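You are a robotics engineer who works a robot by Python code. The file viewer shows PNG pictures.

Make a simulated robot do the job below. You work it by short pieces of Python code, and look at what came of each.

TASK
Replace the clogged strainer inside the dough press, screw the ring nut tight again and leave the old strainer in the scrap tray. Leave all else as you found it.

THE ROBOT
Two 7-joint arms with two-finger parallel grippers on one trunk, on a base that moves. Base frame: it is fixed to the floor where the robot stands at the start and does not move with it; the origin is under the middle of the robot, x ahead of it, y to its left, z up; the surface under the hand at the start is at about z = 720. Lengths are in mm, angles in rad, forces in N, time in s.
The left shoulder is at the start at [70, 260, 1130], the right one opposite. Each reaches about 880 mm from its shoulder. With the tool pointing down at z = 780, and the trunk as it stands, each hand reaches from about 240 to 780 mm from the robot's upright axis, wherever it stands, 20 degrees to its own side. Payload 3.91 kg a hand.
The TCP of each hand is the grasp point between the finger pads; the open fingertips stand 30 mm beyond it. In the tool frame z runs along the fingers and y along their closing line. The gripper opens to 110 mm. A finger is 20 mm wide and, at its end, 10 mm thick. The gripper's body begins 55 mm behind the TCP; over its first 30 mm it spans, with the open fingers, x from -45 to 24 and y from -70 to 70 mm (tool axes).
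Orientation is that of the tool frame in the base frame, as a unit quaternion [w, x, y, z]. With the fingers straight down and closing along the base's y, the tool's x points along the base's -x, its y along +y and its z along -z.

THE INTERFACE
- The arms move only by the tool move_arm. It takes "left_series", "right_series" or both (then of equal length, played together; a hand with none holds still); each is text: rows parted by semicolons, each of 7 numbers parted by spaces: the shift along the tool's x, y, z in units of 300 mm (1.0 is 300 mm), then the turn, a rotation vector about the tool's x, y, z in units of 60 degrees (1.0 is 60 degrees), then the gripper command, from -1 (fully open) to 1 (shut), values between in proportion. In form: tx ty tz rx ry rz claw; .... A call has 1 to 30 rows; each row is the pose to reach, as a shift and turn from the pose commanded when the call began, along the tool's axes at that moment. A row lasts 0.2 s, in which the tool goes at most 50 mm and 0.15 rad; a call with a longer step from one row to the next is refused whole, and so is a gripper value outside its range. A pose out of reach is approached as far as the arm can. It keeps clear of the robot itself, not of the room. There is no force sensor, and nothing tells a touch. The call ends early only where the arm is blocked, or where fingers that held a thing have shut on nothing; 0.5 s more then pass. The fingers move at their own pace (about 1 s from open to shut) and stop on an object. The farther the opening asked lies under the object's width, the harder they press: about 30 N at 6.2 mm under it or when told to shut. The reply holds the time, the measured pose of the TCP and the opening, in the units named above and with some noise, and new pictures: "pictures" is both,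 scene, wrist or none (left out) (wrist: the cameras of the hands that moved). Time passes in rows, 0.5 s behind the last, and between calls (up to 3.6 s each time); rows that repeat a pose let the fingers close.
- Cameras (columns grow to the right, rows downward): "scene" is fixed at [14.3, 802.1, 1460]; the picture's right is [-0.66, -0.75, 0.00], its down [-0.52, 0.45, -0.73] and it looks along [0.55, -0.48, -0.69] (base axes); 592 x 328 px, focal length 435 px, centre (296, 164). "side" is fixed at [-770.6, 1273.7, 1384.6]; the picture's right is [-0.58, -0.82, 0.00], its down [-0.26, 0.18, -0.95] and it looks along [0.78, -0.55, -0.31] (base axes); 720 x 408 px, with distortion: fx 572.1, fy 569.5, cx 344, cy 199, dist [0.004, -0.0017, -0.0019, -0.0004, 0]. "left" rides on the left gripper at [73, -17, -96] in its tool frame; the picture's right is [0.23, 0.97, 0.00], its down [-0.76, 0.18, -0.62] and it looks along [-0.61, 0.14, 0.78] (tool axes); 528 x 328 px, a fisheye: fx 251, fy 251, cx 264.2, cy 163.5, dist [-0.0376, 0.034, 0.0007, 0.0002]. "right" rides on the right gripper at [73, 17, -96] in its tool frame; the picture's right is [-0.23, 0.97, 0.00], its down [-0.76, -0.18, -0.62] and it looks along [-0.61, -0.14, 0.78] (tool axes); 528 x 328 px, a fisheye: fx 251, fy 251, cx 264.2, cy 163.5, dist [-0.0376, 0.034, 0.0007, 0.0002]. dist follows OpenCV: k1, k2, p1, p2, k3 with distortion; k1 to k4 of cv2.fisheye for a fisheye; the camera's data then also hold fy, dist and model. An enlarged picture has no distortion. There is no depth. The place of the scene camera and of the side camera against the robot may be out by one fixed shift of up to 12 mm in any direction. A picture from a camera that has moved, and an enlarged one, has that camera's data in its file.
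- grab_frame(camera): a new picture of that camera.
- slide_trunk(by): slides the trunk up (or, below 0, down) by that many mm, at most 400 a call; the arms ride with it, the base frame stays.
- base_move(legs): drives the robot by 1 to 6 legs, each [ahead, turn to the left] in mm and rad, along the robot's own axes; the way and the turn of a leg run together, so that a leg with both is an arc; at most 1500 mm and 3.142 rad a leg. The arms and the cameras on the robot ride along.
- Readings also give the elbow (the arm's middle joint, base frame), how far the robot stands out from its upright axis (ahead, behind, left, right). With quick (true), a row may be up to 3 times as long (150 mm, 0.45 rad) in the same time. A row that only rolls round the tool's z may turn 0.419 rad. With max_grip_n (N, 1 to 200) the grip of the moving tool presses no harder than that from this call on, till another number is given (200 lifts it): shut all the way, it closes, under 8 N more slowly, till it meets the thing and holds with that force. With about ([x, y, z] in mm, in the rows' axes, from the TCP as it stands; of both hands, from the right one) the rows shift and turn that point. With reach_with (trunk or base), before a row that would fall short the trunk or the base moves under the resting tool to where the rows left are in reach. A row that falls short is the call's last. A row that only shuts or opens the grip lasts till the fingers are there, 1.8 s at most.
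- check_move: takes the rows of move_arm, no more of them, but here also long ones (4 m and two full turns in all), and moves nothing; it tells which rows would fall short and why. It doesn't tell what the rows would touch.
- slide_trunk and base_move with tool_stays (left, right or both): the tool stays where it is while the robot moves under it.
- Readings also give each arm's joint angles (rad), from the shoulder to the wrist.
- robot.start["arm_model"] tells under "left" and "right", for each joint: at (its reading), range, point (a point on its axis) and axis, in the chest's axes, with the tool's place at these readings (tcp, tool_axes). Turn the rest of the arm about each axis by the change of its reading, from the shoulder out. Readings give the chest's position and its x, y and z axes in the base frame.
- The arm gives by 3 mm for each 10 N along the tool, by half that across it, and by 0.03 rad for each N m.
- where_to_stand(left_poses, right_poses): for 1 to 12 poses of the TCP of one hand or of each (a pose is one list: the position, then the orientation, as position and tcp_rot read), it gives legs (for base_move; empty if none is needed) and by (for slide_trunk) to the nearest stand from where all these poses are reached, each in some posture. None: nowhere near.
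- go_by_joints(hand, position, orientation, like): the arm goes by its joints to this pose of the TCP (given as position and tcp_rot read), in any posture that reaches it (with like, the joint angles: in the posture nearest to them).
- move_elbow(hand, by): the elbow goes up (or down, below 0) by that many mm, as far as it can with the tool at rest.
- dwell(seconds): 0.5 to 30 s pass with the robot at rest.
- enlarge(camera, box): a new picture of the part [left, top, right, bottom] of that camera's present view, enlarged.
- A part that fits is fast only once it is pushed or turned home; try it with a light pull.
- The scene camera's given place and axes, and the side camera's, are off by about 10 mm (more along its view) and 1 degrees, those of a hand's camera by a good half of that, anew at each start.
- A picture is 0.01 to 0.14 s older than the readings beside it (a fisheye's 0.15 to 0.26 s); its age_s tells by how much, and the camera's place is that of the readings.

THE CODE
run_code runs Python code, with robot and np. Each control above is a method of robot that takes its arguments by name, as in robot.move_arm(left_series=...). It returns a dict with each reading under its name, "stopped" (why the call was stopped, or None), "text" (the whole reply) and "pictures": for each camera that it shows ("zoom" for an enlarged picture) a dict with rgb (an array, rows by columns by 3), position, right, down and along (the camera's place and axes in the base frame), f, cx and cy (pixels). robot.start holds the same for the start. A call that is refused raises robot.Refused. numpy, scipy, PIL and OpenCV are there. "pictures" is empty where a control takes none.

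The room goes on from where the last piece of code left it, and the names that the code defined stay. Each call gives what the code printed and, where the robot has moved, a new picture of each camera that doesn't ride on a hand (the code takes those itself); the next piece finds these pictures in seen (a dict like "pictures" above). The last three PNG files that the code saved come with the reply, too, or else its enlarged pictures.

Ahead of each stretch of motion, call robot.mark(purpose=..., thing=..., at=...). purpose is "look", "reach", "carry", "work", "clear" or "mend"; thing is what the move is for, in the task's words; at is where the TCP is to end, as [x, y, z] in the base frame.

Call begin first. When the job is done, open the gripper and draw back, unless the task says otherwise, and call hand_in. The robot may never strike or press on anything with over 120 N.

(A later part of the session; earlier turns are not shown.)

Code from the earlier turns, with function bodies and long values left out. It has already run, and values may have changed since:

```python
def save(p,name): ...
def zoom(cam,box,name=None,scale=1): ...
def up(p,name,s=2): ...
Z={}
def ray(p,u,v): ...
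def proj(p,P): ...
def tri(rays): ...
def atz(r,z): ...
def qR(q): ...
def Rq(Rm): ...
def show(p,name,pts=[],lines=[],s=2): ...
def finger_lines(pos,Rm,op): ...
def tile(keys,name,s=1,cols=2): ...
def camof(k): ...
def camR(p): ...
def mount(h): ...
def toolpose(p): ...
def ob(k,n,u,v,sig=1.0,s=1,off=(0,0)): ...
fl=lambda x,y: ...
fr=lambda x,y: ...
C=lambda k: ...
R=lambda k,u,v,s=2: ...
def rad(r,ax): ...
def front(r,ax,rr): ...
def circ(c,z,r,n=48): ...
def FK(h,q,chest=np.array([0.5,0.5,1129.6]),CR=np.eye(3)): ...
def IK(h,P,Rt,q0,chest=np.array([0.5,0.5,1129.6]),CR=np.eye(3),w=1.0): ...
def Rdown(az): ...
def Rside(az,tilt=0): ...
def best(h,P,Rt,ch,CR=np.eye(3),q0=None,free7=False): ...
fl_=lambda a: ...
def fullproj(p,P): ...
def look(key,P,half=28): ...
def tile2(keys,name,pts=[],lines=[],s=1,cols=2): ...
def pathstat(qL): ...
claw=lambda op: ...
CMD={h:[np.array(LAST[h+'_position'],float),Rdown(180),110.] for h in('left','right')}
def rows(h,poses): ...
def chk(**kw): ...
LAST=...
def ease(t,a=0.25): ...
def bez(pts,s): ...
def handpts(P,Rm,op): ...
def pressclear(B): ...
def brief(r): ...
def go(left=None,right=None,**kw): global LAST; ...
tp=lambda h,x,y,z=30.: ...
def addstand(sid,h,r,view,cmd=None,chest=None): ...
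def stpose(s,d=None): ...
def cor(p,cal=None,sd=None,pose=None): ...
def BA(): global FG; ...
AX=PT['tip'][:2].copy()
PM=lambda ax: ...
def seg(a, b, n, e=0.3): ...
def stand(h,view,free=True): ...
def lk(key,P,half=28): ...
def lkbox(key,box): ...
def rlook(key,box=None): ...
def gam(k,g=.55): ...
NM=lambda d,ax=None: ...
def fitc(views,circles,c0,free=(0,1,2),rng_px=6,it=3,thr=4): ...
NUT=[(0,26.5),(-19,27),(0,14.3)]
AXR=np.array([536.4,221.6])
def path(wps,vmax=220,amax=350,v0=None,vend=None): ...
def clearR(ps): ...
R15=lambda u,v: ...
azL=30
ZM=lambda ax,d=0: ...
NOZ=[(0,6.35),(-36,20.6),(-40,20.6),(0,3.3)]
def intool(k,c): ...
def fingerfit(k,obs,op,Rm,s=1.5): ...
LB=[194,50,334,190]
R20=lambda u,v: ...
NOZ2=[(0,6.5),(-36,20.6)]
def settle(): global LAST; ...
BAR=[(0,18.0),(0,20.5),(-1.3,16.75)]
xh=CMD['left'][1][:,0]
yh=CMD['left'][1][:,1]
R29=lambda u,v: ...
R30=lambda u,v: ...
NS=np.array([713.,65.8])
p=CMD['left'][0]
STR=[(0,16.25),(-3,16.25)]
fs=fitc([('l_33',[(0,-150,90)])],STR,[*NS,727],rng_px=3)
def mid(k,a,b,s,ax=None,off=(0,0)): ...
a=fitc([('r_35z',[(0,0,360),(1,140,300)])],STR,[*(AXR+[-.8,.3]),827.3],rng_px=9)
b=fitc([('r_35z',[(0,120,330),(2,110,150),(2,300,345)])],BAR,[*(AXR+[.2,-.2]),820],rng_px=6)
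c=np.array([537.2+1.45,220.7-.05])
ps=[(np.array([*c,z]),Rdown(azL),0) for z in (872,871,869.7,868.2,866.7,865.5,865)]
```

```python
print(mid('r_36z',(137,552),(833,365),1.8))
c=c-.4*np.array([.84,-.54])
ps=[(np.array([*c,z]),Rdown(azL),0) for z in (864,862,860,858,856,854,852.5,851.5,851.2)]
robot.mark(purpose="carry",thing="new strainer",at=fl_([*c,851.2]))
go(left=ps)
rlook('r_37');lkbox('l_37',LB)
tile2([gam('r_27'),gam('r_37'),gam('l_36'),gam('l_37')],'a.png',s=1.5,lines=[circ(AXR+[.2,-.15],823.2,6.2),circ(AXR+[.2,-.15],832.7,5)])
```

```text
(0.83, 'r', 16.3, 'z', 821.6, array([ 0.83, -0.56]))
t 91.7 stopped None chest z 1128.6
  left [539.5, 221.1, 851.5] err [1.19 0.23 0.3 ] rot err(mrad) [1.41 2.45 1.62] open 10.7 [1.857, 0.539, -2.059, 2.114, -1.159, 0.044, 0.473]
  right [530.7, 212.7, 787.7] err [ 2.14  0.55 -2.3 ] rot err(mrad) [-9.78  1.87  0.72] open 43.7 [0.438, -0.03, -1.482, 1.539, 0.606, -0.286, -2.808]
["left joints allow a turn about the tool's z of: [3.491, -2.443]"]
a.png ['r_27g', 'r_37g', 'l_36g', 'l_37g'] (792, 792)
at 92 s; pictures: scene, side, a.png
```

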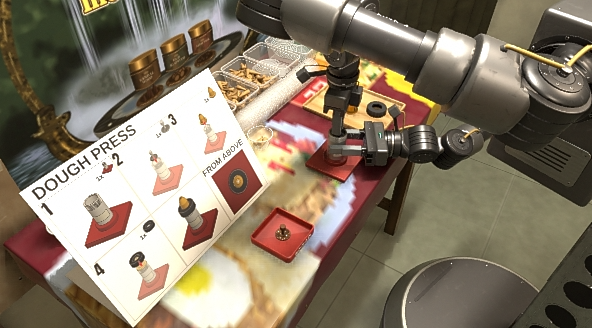

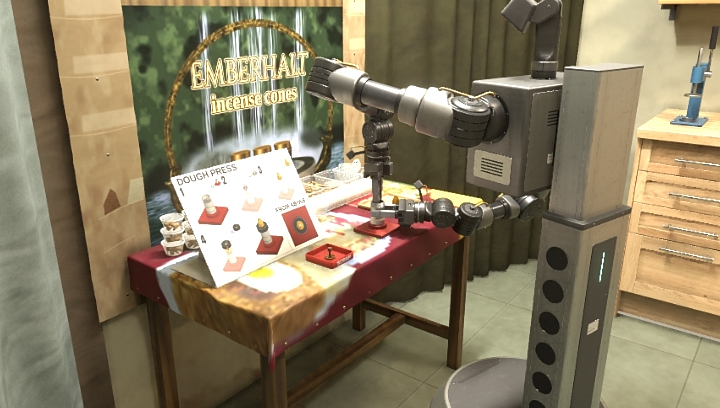

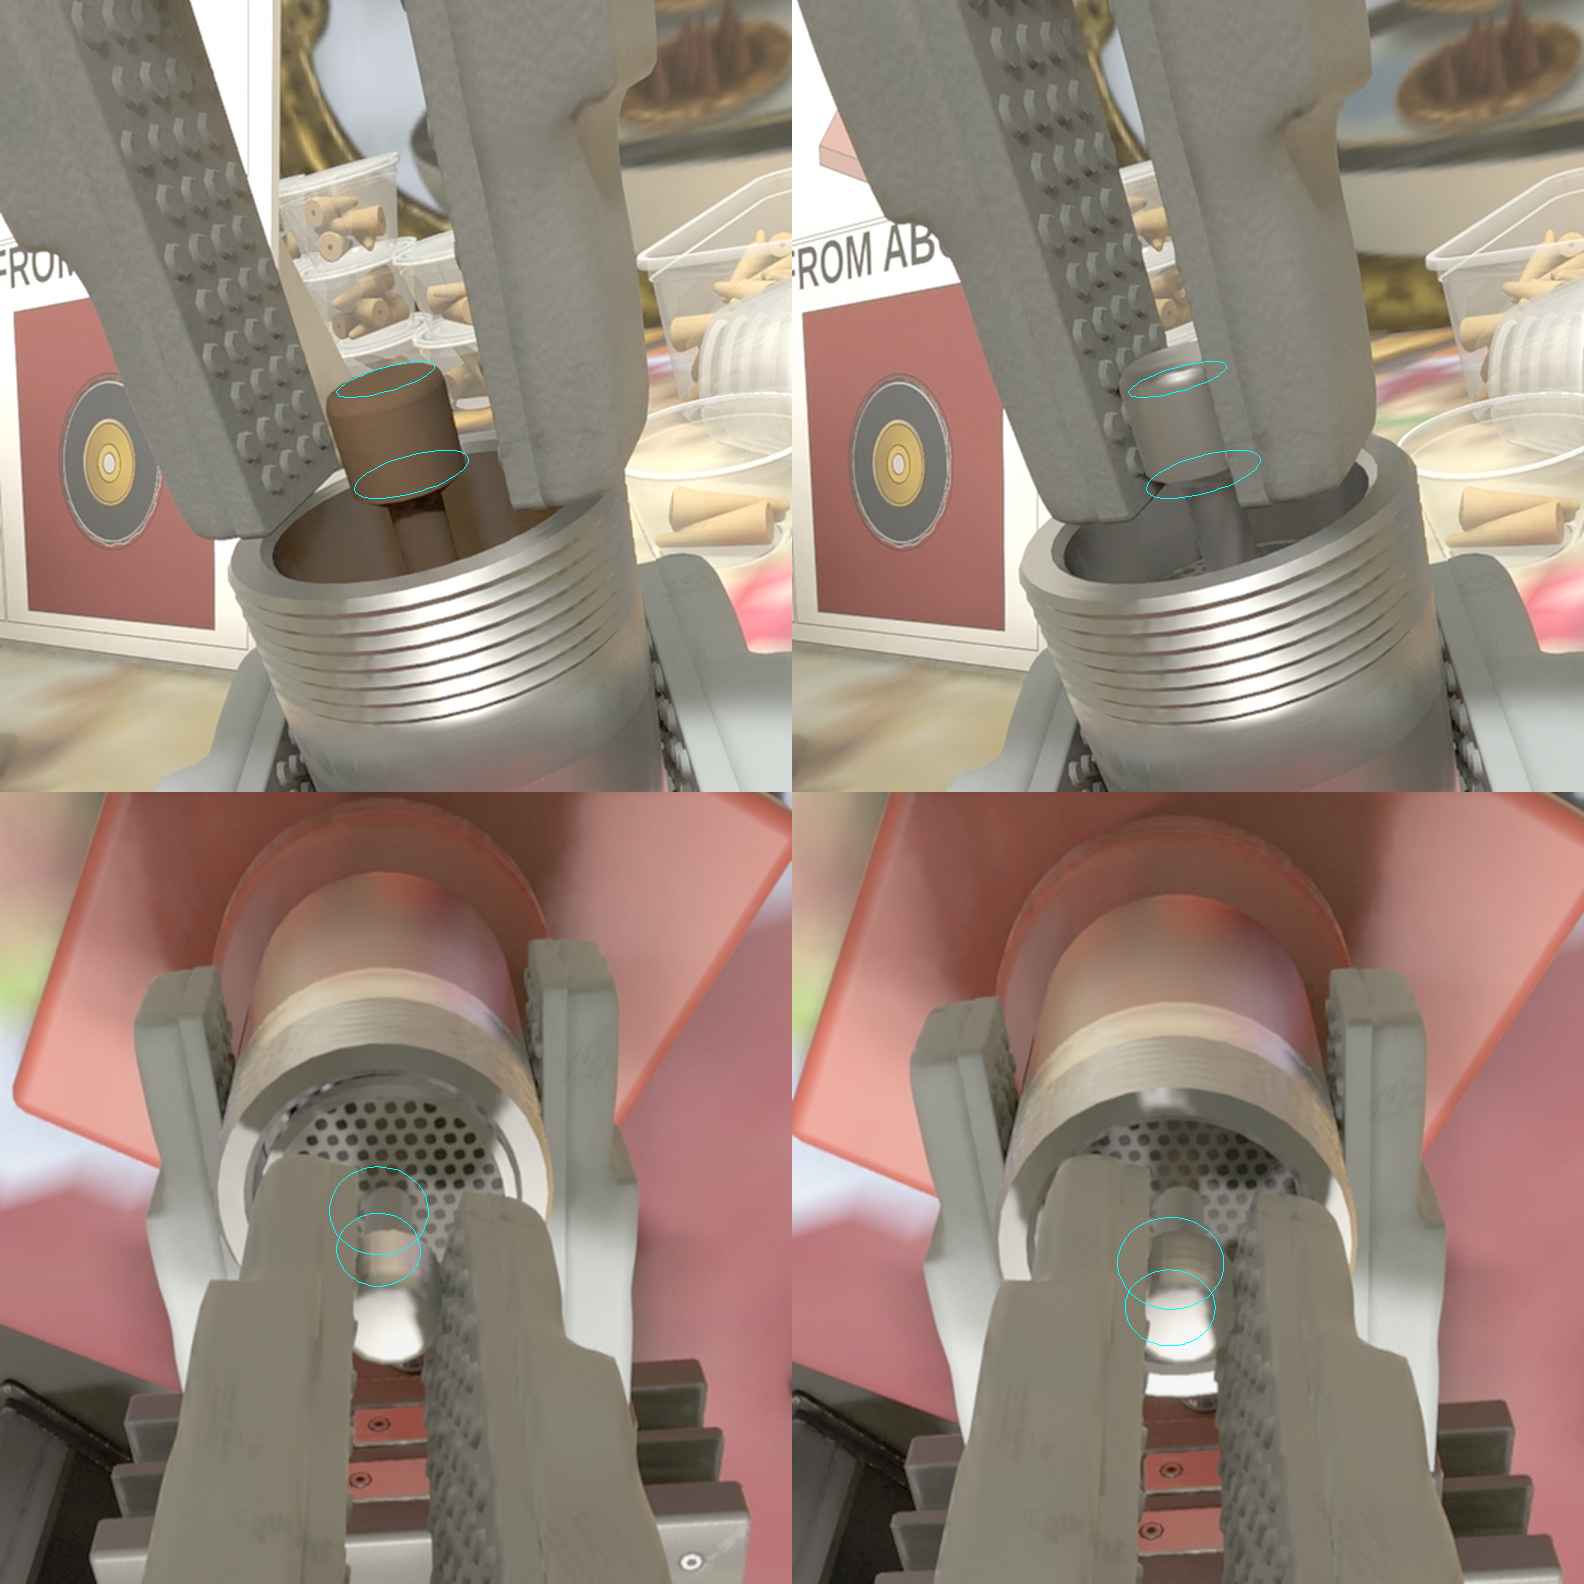

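```python
p=np.array([*c,849.4])
robot.mark(purpose="carry",thing="new strainer",at=fl_(p))
go(left=[(p+[0,0,.6],Rdown(azL),0),(p,Rdown(azL),0),(p,Rdown(azL),24)])
rlook('r_38');lkbox('l_38',LB)
tile2([gam('r_24'),gam('r_38'),gam('l_27'),gam('l_38')],'a.png',s=1.5,lines=[circ(AXR+[.2,-.15],823.2,6.2),circ(AXR+[.2,-.15],832.7,5)])
```

```text
t 92.5 stopped None chest z 1128.6
  left [539.0, 220.7, 850.5] err [ 0.69 -0.17  1.1 ] rot err(mrad) [-0.52  1.93  1.62] open 23.6 [1.854, 0.539, -2.059, 2.114, -1.157, 0.037, 0.473]
  right [530.7, 212.7, 787.7] err [ 2.14  0.55 -2.3 ] rot err(mrad) [-8.49  1.29 -0.57] open 43.7 [0.438, -0.03, -1.484, 1.539, 0.606, -0.286, -2.81]
["left joints allow a turn about the tool's z of: [3.491, -2.443]"]
a.png ['r_24g', 'r_38g', 'l_27g', 'l_38g'] (792, 792)
at 93 s; pictures: scene, side, a.png
```

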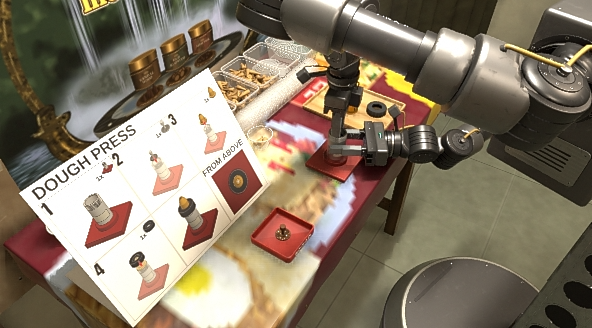

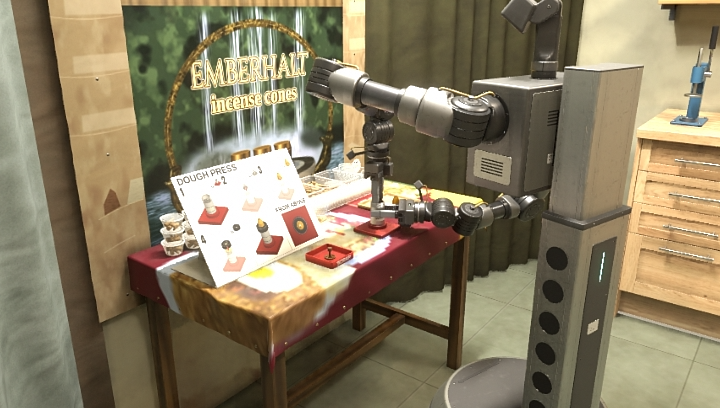

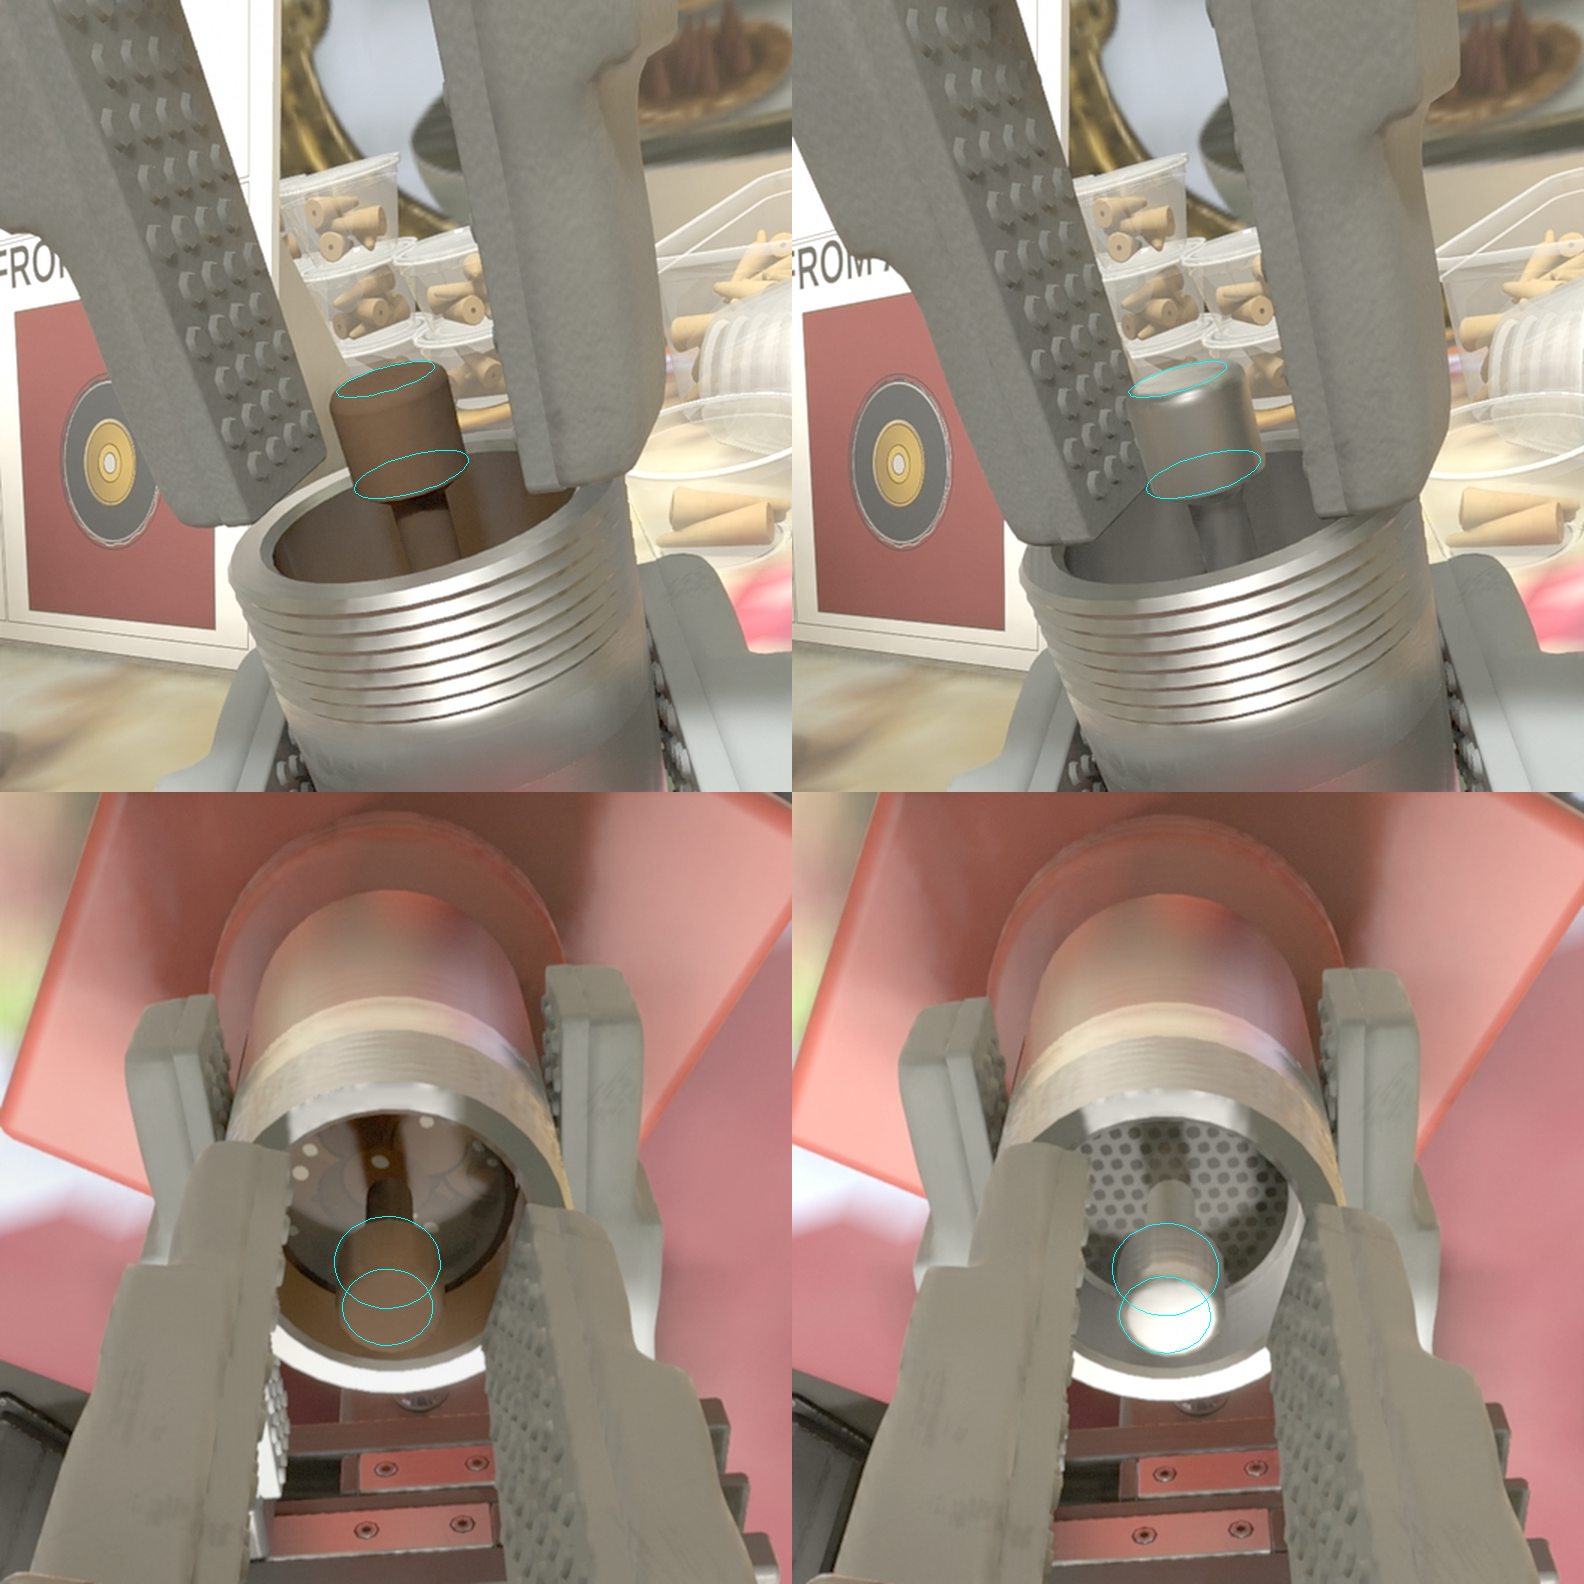

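```python
ZQ=np.array([656.5,41.8])
ps=path([([*c,866],azL,28,0,70),([*c,893],azL,34,24),([*ZQ,872],azL,44,58),([*ZQ,785],azL,44,0,150),([*ZQ,768],azL,42,0,60),([*ZQ,765.3],azL,42,0,12)]); print(len(ps),clearR(ps))
robot.mark(purpose="reach",thing="nozzle",at=fl_([*ZQ,765.3]))
go(left=ps)
lkbox('l_39',LB); rlook('r_39'); lk('sc_39',[*AX,815],27)
fz=fitc([('l_39',[(0,0,360),(1,-60,100)])],NOZ2,stpose(Z['l_39']['st'])[0]+[0,0,3.5],rng_px=7); print(fz,intool('l_39',fz[0]))
tile2([gam('r_39'),gam('l_39')],'a.png',s=1.5,lines=ZM(fz[0],fz[0][2]-860));tile2([gam('sc_39')],'b.png',s=2)
```

```text
13 27
t 95.5 stopped None chest z 1128.2
  left [656.5, 40.6, 766.8] err [ 0.  -1.2  1.5] rot err(mrad) [-0.52  1.93  1.62] open 42.7 [1.63, -0.031, -2.114, 1.26, -1.065, 0.216, 0.281]
  right [530.7, 212.7, 787.7] err [ 2.14  0.55 -2.3 ] rot err(mrad) [-8.49  1.29 -0.57] open 43.7 [0.438, -0.03, -1.482, 1.539, 0.607, -0.288, -2.812]
["left joints allow a turn about the tool's z of: [3.491, -2.967]"]
(array([656.46,  41.32, 768.04]), 63, 0.69) (array([-0.07,  0.36, -1.73]), array([ 0.11, -0.35,  1.73]))
a.png ['r_39g', 'l_39g'] (792, 792)
b.png ['sc_39g'] (1184, 656)
at 96 s; pictures: scene, side, a.png, b.png
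```

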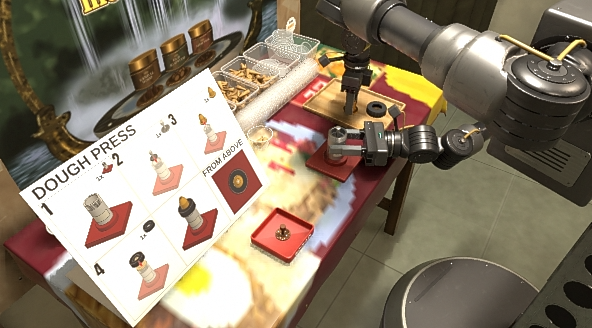

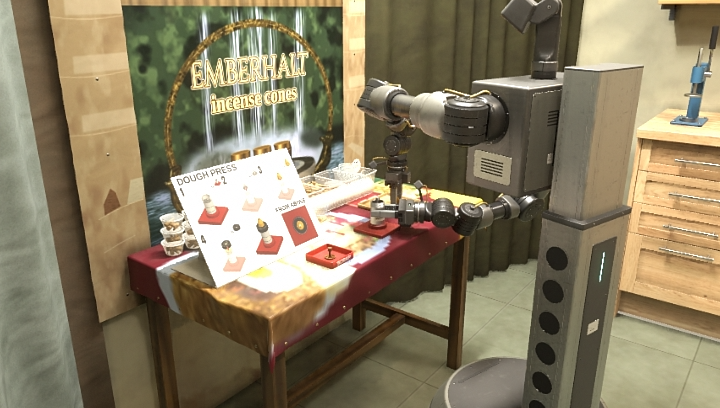

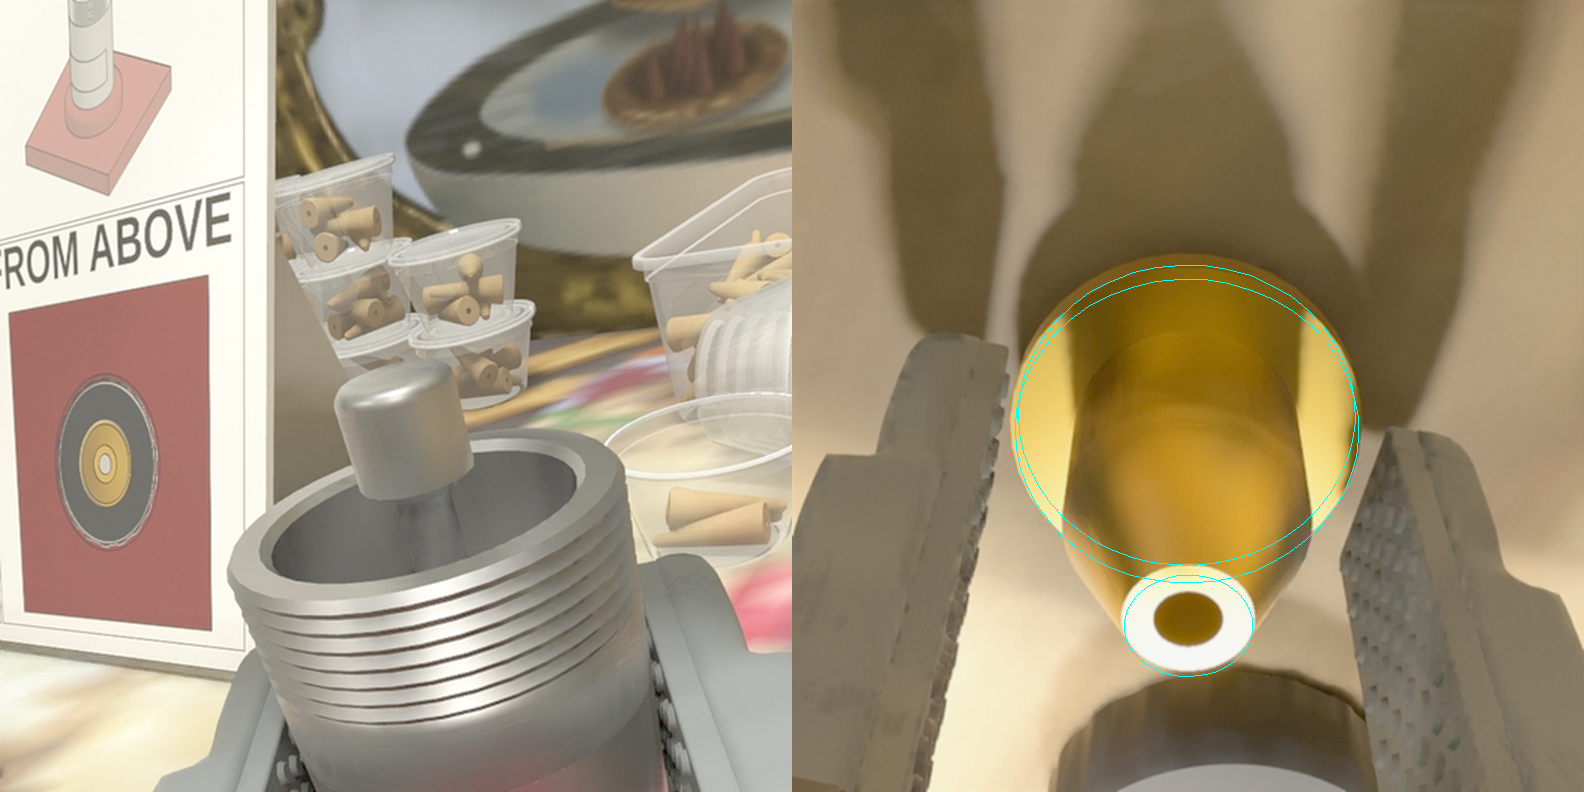

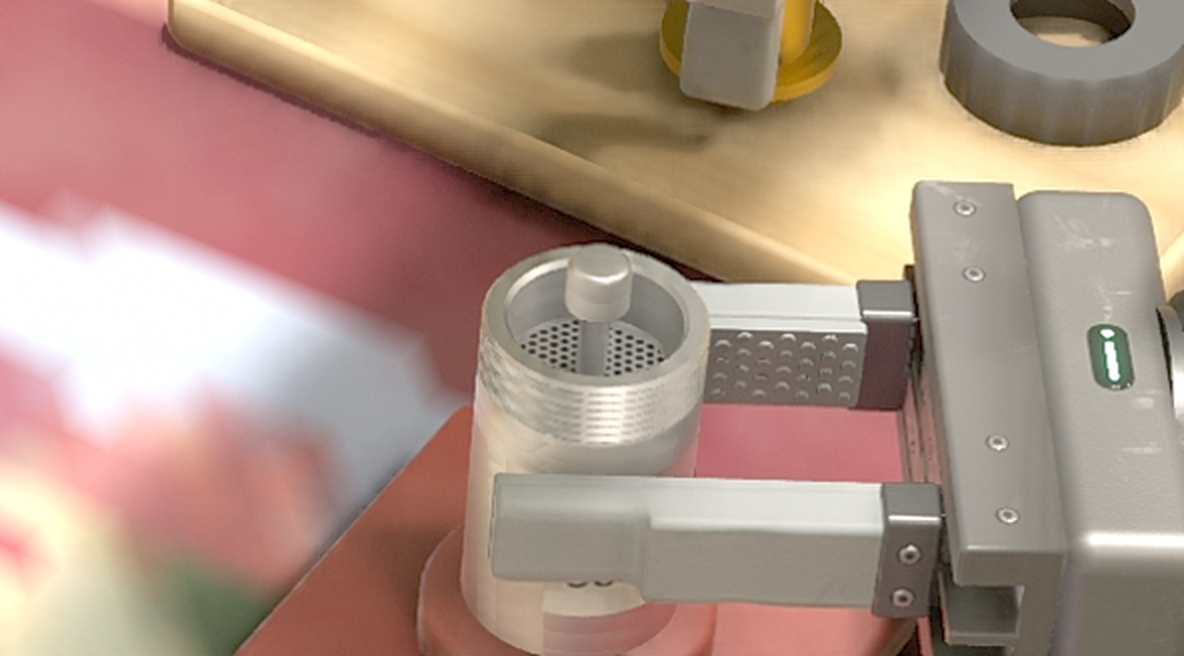

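```python
p=CMD['left'][0]+.5*xh+.3*yh+[0,0,-.8]
go(left=[(p,Rdown(azL),34),(p,Rdown(azL),0)])
lkbox('l_40',LB)
def bestfit(k,arcs,circles,c0,rng=(1.5,1,1.5),**kw):
    Rm=stpose(Z[k]['st'])[1]; res=[]
    for dx in(-rng[0],0,rng[0]):
        for dz_ in(-rng[2],0,rng[2]):
            try: res.append(fitc([(k,arcs)],circles,np.array(c0)+Rm@[dx,0,dz_],**kw))
            except Exception: pass
    return max(res,key=lambda a:a[1]/(1+a[2]))
fz=bestfit('l_40',[(0,0,360),(1,-40,85)],NOZ2,stpose(Z['l_40']['st'])[0]+[0,0,3],rng_px=5); tz,wz=intool('l_40',fz[0]); print(fz,tz)
if 23<LAST['left_opening']<29 and fz[1]>180 and np.abs(tz[:2]).max()<2:
    c=np.array([537.1,220.3])-wz[:2]; zs=860+tz[2]-1.0  # commanded height of the seat
    ps=path([([*p[:2],777],azL,0,0,70),([*p[:2],885],azL,0,70),([*c,908],azL,0,18),([*c,880],azL,0,0,120),([*c,zs+12],azL,0,0,45),([*c,zs+9.5],azL,0,0,12)]); print(len(ps),clearR(ps),c,zs)
    for a in ps[-8:]: print(a[0])
    robot.mark(purpose="carry",thing="nozzle",at=fl_([*c,zs+9.5]))
    go(left=ps); settle()
    rlook('r_41');lkbox('l_41',LB);rlook('r_41z',[195,45,305,130]);lk('sc_41',[*AX,825],27);lk('si_41',[*AX,850],33)
    tile2([gam('r_41z'),gam('l_41')],'a.png',s=1.8);tile2([gam('sc_41')],'b.png',s=2)
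```

```text
t 96.5 stopped None chest z 1128.2
  left [657.2, 41.6, 765.2] err [ 0.12 -0.19  0.7 ] rot err(mrad) [ 0.52 -1.93  3.55] open 25.8 [1.628, -0.031, -2.115, 1.255, -1.063, 0.218, 0.279]
  right [530.7, 212.7, 787.7] err [ 2.14  0.55 -2.3 ] rot err(mrad) [-7.92  2.58 -1.15] open 43.7 [0.438, -0.03, -1.484, 1.539, 0.607, -0.288, -2.812]
["left joints allow a turn about the tool's z of: [3.491, -2.967]"]
(array([657.49,  42.39, 770.24]), 231, 0.15) [ 0.59 -0.06 -4.92]
14 34 [536.61 219.95] 854.0810380703706
[594.31 134.62 896.98]
[571.31 168.64 901.38]
[549.53 200.85 905.53]
[536.92 219.5  895.7 ]
[536.61 219.95 880.26]
[536.61 219.95 871.78]
[536.61 219.95 865.72]
[536.61 219.95 863.58]
t 99.6 stopped None chest z 1129.9
  left [536.1, 221.7, 864.0] err [-0.51  1.75  0.42] rot err(mrad) [ 0.52 -1.93  3.55] open 25.7 [1.887, 0.545, -2.051, 2.135, -1.166, 0.066, 0.49]
  right [530.7, 212.7, 787.7] err [ 2.14  0.55 -2.3 ] rot err(mrad) [-8.49  1.29 -0.57] open 43.5 [0.438, -0.03, -1.484, 1.536, 0.606, -0.284, -2.81]
["left joints allow a turn about the tool's z of: [3.491, -2.443]"]
t 100.1 stopped None chest z 1129.9
  left [535.9, 221.5, 864.2] err [-0.71  1.55  0.62] rot err(mrad) [ 0.52 -1.93  3.55] open 25.7 [1.887, 0.545, -2.051, 2.135, -1.166, 0.068, 0.49]
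  right [530.8, 212.7, 787.7] err [ 2.24  0.55 -2.3 ] rot err(mrad) [-11.07   1.29  -0.58] open 43.5 [0.438, -0.03, -1.484, 1.536, 0.606, -0.283, -2.81]
a.png ['r_41zg', 'l_41g'] (950, 950)
b.png ['sc_41g'] (1184, 656)
at 100 s; pictures: scene, side, a.png, b.png
```

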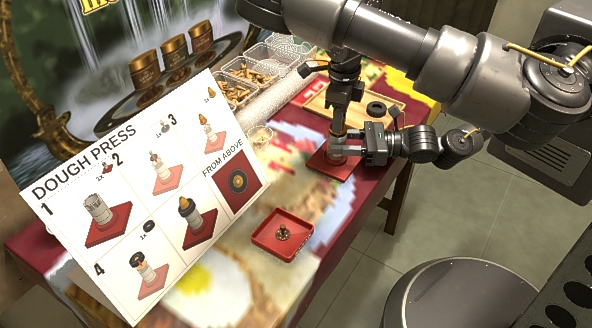

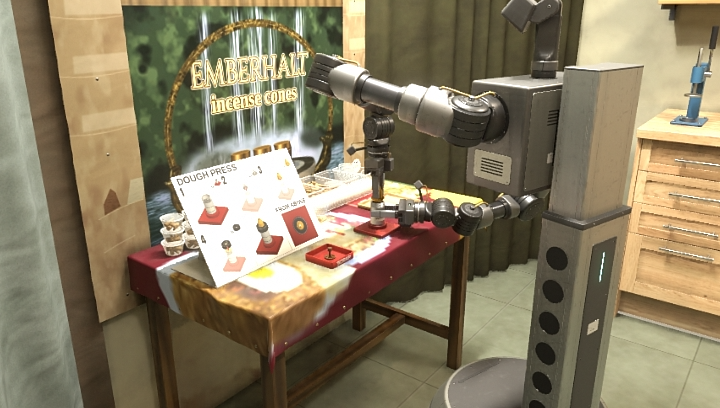

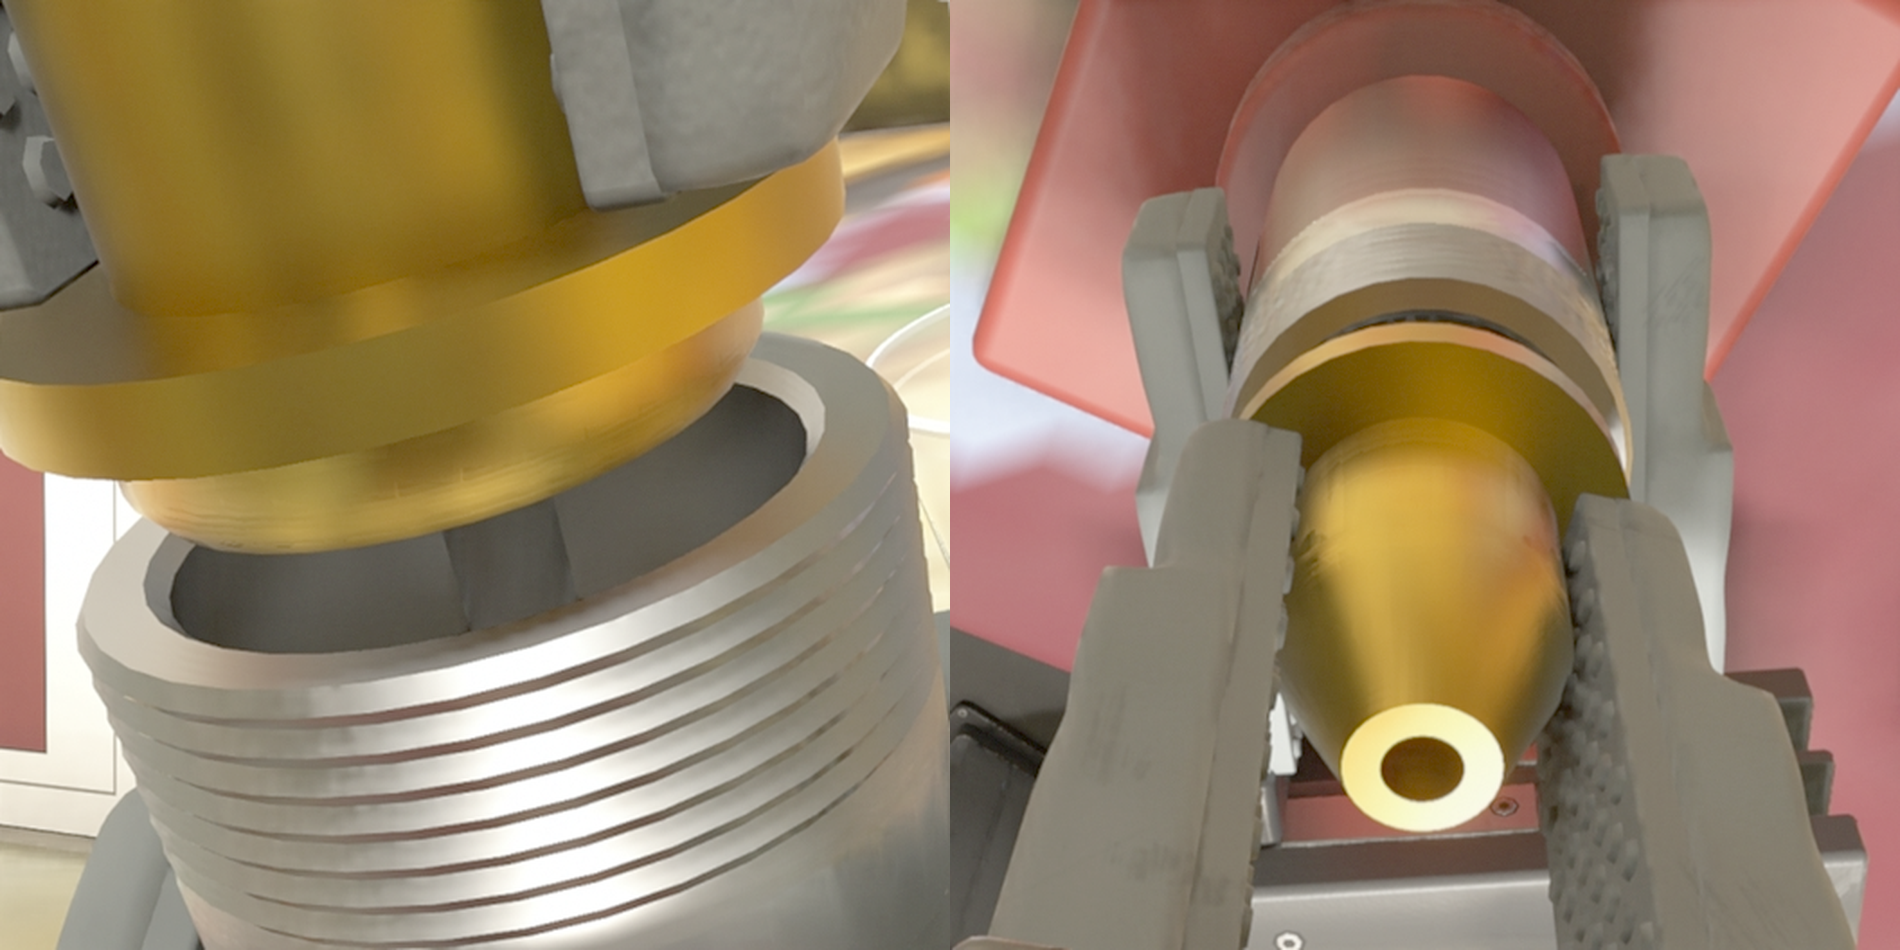

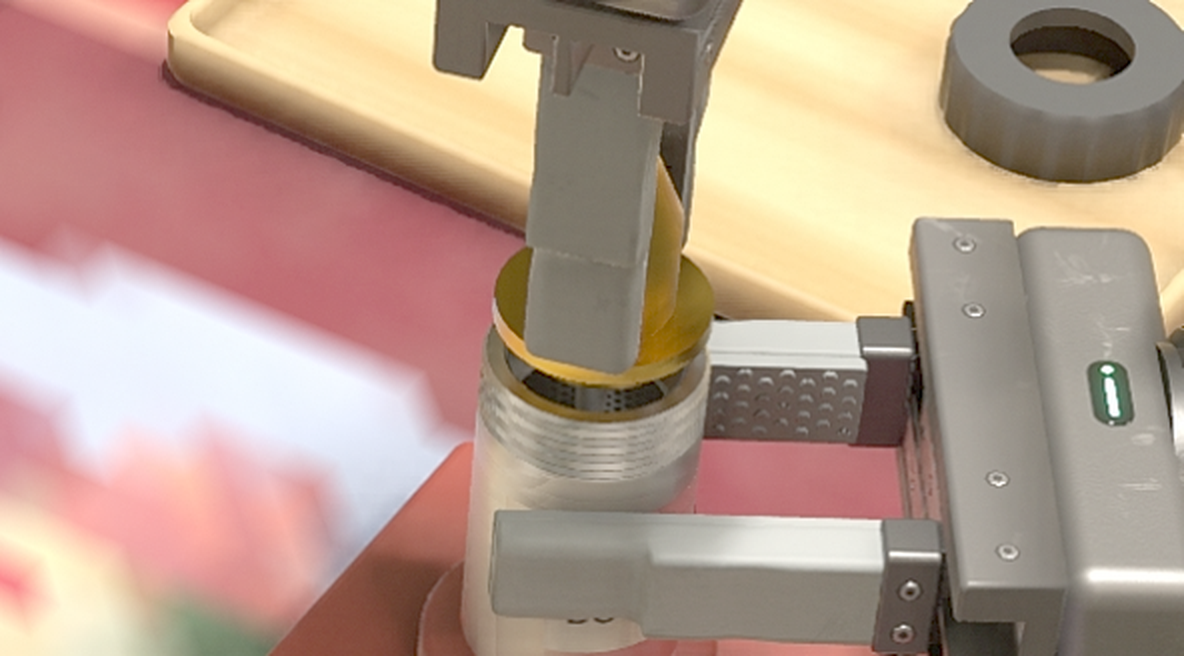

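```python
m1=mid('r_41z',(120,485),(764,312),1.8); m0=mid('r_41z',(172,600),(807,440),1.8)
s1=mid('sc_41',(495,298),(715,303),2); s0=mid('sc_41',(483,355),(709,365),2)
print(m1,m0,s1,s0, rad(R('r_41z',845,200,1.8),AXR))
off=np.linalg.solve(np.array([m1[5],s1[5]]),[m1[0]-m0[0],s1[0]-s0[0]]); gap=rad(R('r_41z',845,200,1.8),AXR)[1]-819.6; print(off,gap)
if np.abs(off).max()<2:
    c=c-.85*off; z0=CMD['left'][0][2]; z1=z0-gap-1.0
    ps=[(np.array([*c,z0+(z1-z0)*t]),Rdown(azL),0) for t in (.08,.25,.42,.6,.78,.92,1)]
    robot.mark(purpose="carry",thing="nozzle",at=fl_([*c,z1]))
    go(left=ps)
    rlook('r_42');lkbox('l_42',LB)
    tile2([gam('r_19'),gam('r_42'),gam('l_41'),gam('l_42')],'a.png',s=1.5)
```

```text
(-0.39, 'r', 16.39, 'z', 825.45, array([ 0.84, -0.55])) (0.3, 'r', 16.75, 'z', 819.1, array([ 0.83, -0.56])) (0.48, 'r', 20.69, 'z', 834.0, array([-0.75, -0.66])) (-0.12, 'r', 21.52, 'z', 819.45, array([-0.75, -0.66])) (20.54, 829.6)
[-0.82  0.01] 10.0
t 101.7 stopped None chest z 1129.8
  left [537.6, 220.6, 855.1] err [0.29 0.66 2.52] rot err(mrad) [ 0.52 -1.93  3.55] open 25.7 [1.862, 0.539, -2.058, 2.119, -1.161, 0.047, 0.478]
  right [530.8, 212.7, 787.7] err [ 2.24  0.55 -2.3 ] rot err(mrad) [-11.07   1.29  -0.58] open 43.5 [0.438, -0.03, -1.482, 1.534, 0.606, -0.283, -2.808]
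["left joints allow a turn about the tool's z of: [3.491, -2.443]"]
a.png ['r_19g', 'r_42g', 'l_41g', 'l_42g'] (792, 792)
at 102 s; pictures: scene, side, a.png
```

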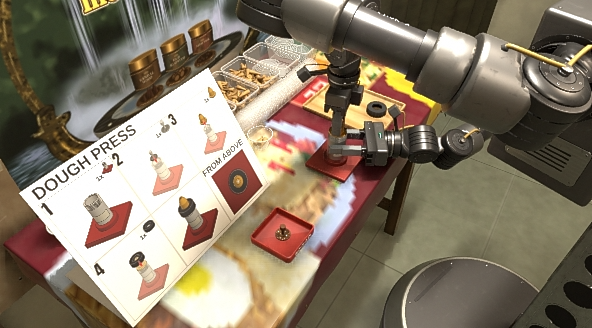

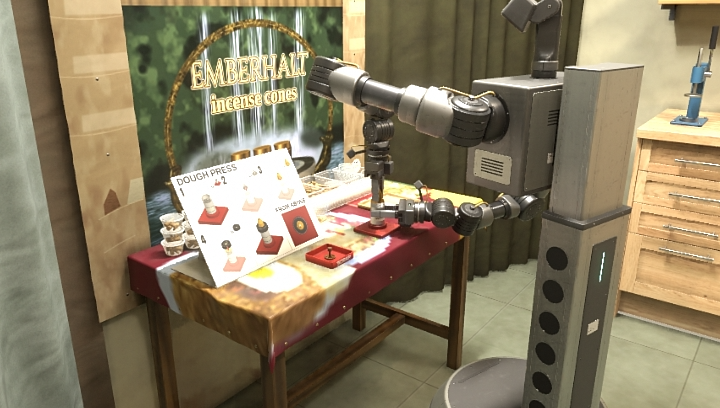

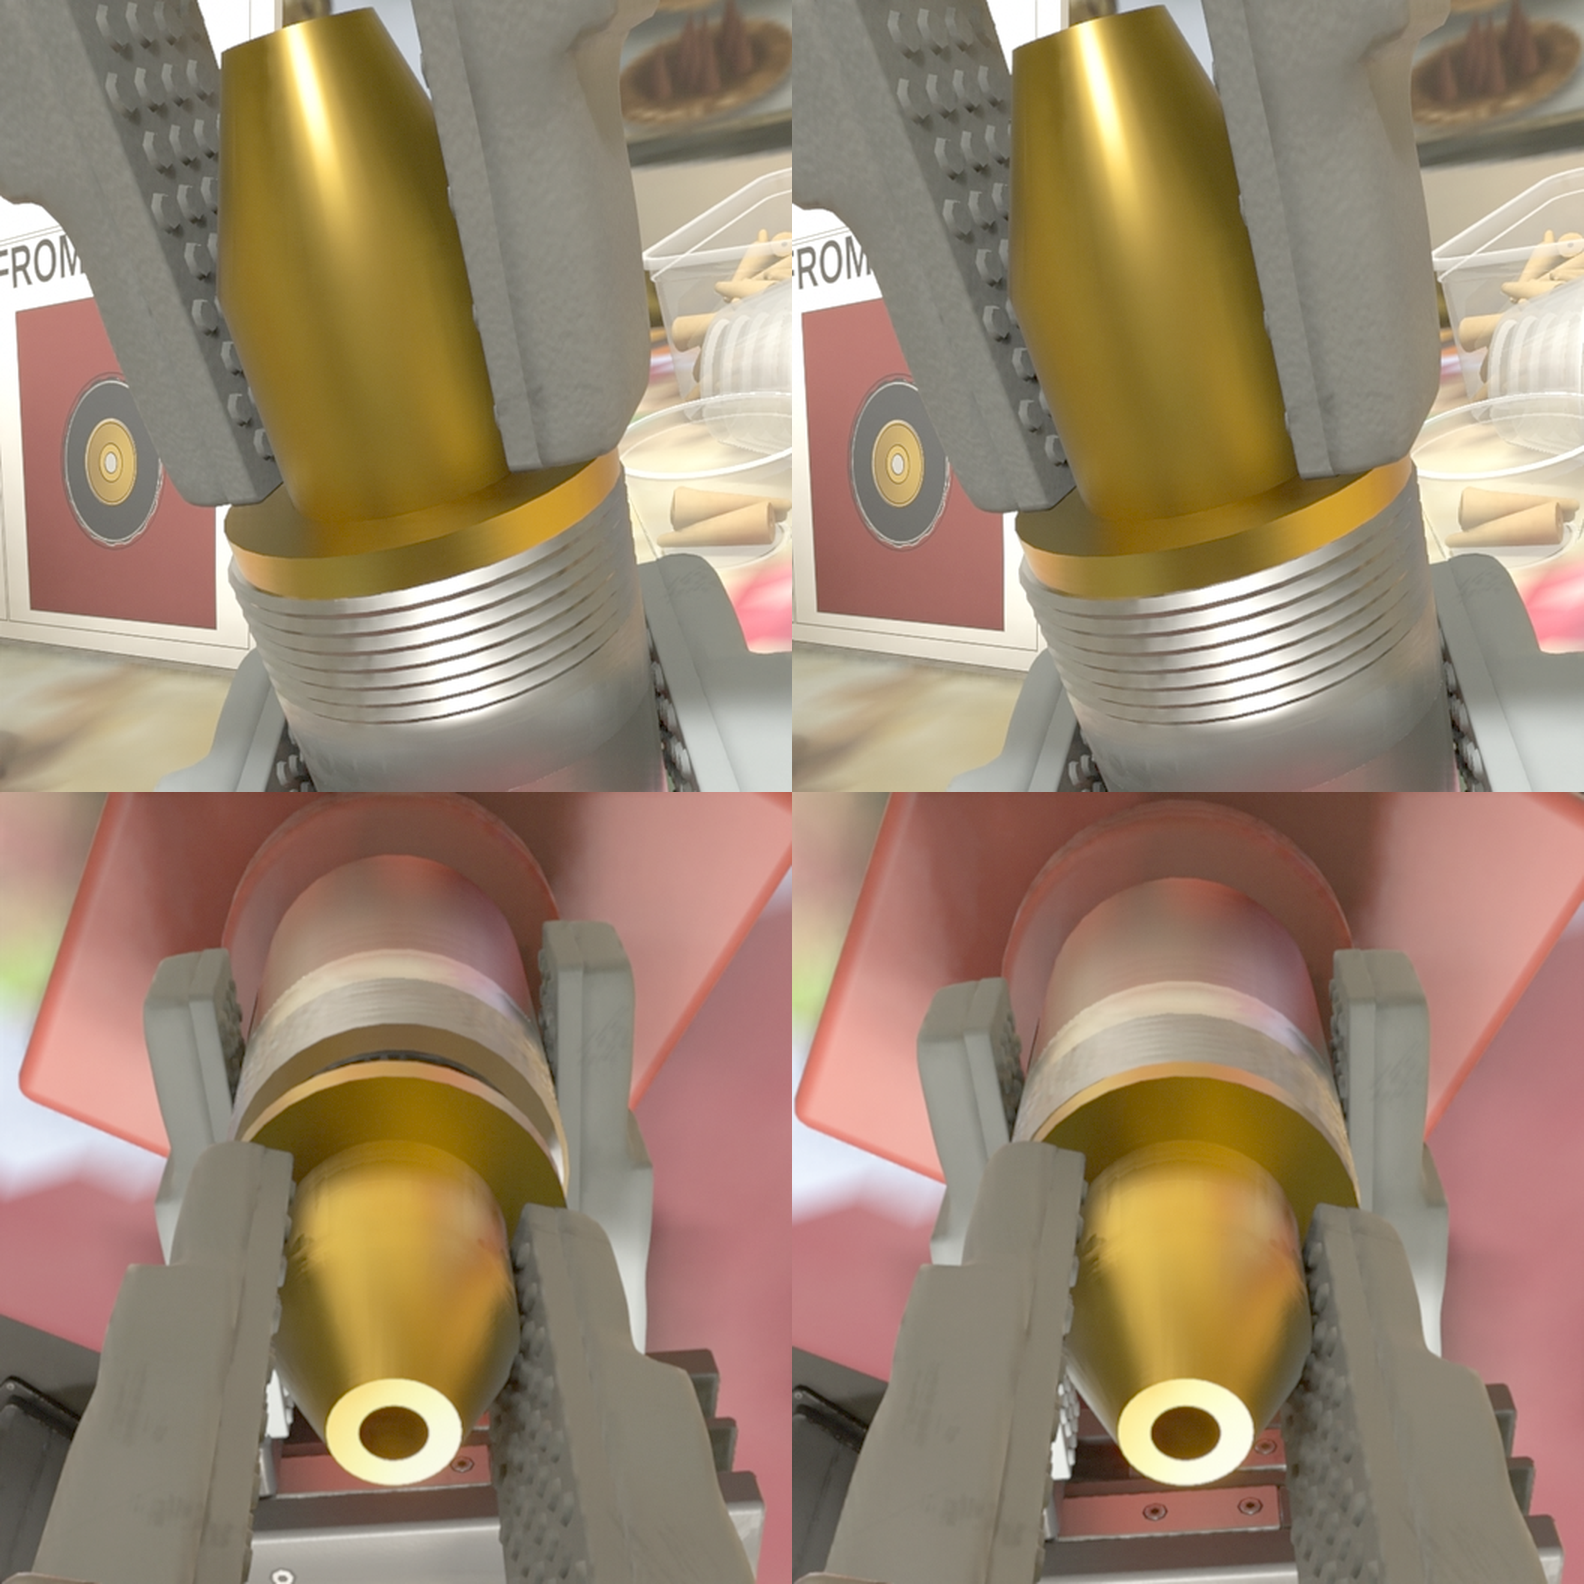

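```python
p=CMD['left'][0]+[-.3,.2,.3]; c=p[:2]
robot.mark(purpose="clear",thing="nozzle",at=fl_(p))
go(left=[(p,Rdown(azL),42)])
NQ=np.array([609.4,-9.9])
ps=path([([*c,865],azL,44,0,80),([*c,890],33,46,0,150),([*c,915],38,52,20),([*NQ,875],60,70,75),([*NQ,780],70,70,0,170),([*NQ,760.5],70,70,0,60),([*NQ,757.5],70,70,0,10)]); print(len(ps),clearR(ps))
for a in ps[:7]: print(a[0])
robot.mark(purpose="reach",thing="ring nut",at=fl_([*NQ,757.5]))
go(left=ps); azL=70
lk('l_43',[*NQ,742],70); rlook('r_43')
fn=bestfit('l_43',[(0,0,360),(2,0,360)],NUT,stpose(Z['l_43']['st'])[0]+[0,0,-13.5],rng_px=6); print(fn,intool('l_43',fn[0]))
print('nozzle now',fitc([('r_43',[(1,110,360),(2,170,290)])],NOZ,[*AXR,860]),'before',fitc([('r_15',[(1,110,360),(2,170,290)])],NOZ,[*AXR,860]))
tile2([gam('r_43'),gam('l_43')],'a.png',s=1.5,lines=NM(fn[0][2]-828.87,fn[0][:2])+ZM(AX))
```

```text
t 102.5 stopped None chest z 1129.7
  left [539.6, 219.2, 852.6] err [ 2.59 -0.94 -0.28] rot err(mrad) [ 0.52 -1.93  3.55] open 41.7 [1.861, 0.536, -2.058, 2.114, -1.161, 0.047, 0.478]
  right [530.7, 212.7, 787.7] err [ 2.14  0.55 -2.3 ] rot err(mrad) [-7.92  2.58 -1.15] open 43.6 [0.438, -0.03, -1.484, 1.536, 0.606, -0.283, -2.808]
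["left joints allow a turn about the tool's z of: [3.491, -2.443]"]
15 30
[537.01 220.14 859.88]
[537.01 220.14 877.84]
[537.83 217.53 906.67]
[548.46 183.74 908.67]
[560.95 144.06 901.77]
[573.43 104.39 894.87]
[585.92  64.72 887.98]
t 105.8 stopped None chest z 1128.1
  left [611.0, -10.4, 757.1] err [ 1.6 -0.5 -0.4] rot err(mrad) [4.42 0.66 3.56] open 69.5 [1.587, -0.11, -2.037, 1.325, -1.121, 0.127, 1.108]
  right [530.8, 212.7, 787.7] err [ 2.24  0.55 -2.3 ] rot err(mrad) [-11.07  -1.29   0.58] open 43.6 [0.438, -0.03, -1.484, 1.539, 0.607, -0.288, -2.812]
["left joints allow a turn about the tool's z of: [4.363, -2.094]"]
(array([607.8 , -10.39, 743.66]), 329, 0.23) (array([-1.05, -1.92, 13.97]), array([ -2.2 ,  -0.3 , -13.97]))
nozzle now (array([536.24, 220.38, 860.35]), 171, 0.47) before (array([536.09, 220.7 , 860.2 ]), 173, 0.28)
a.png ['r_43g', 'l_43g'] (792, 792)
at 106 s; pictures: scene, side, a.png
```

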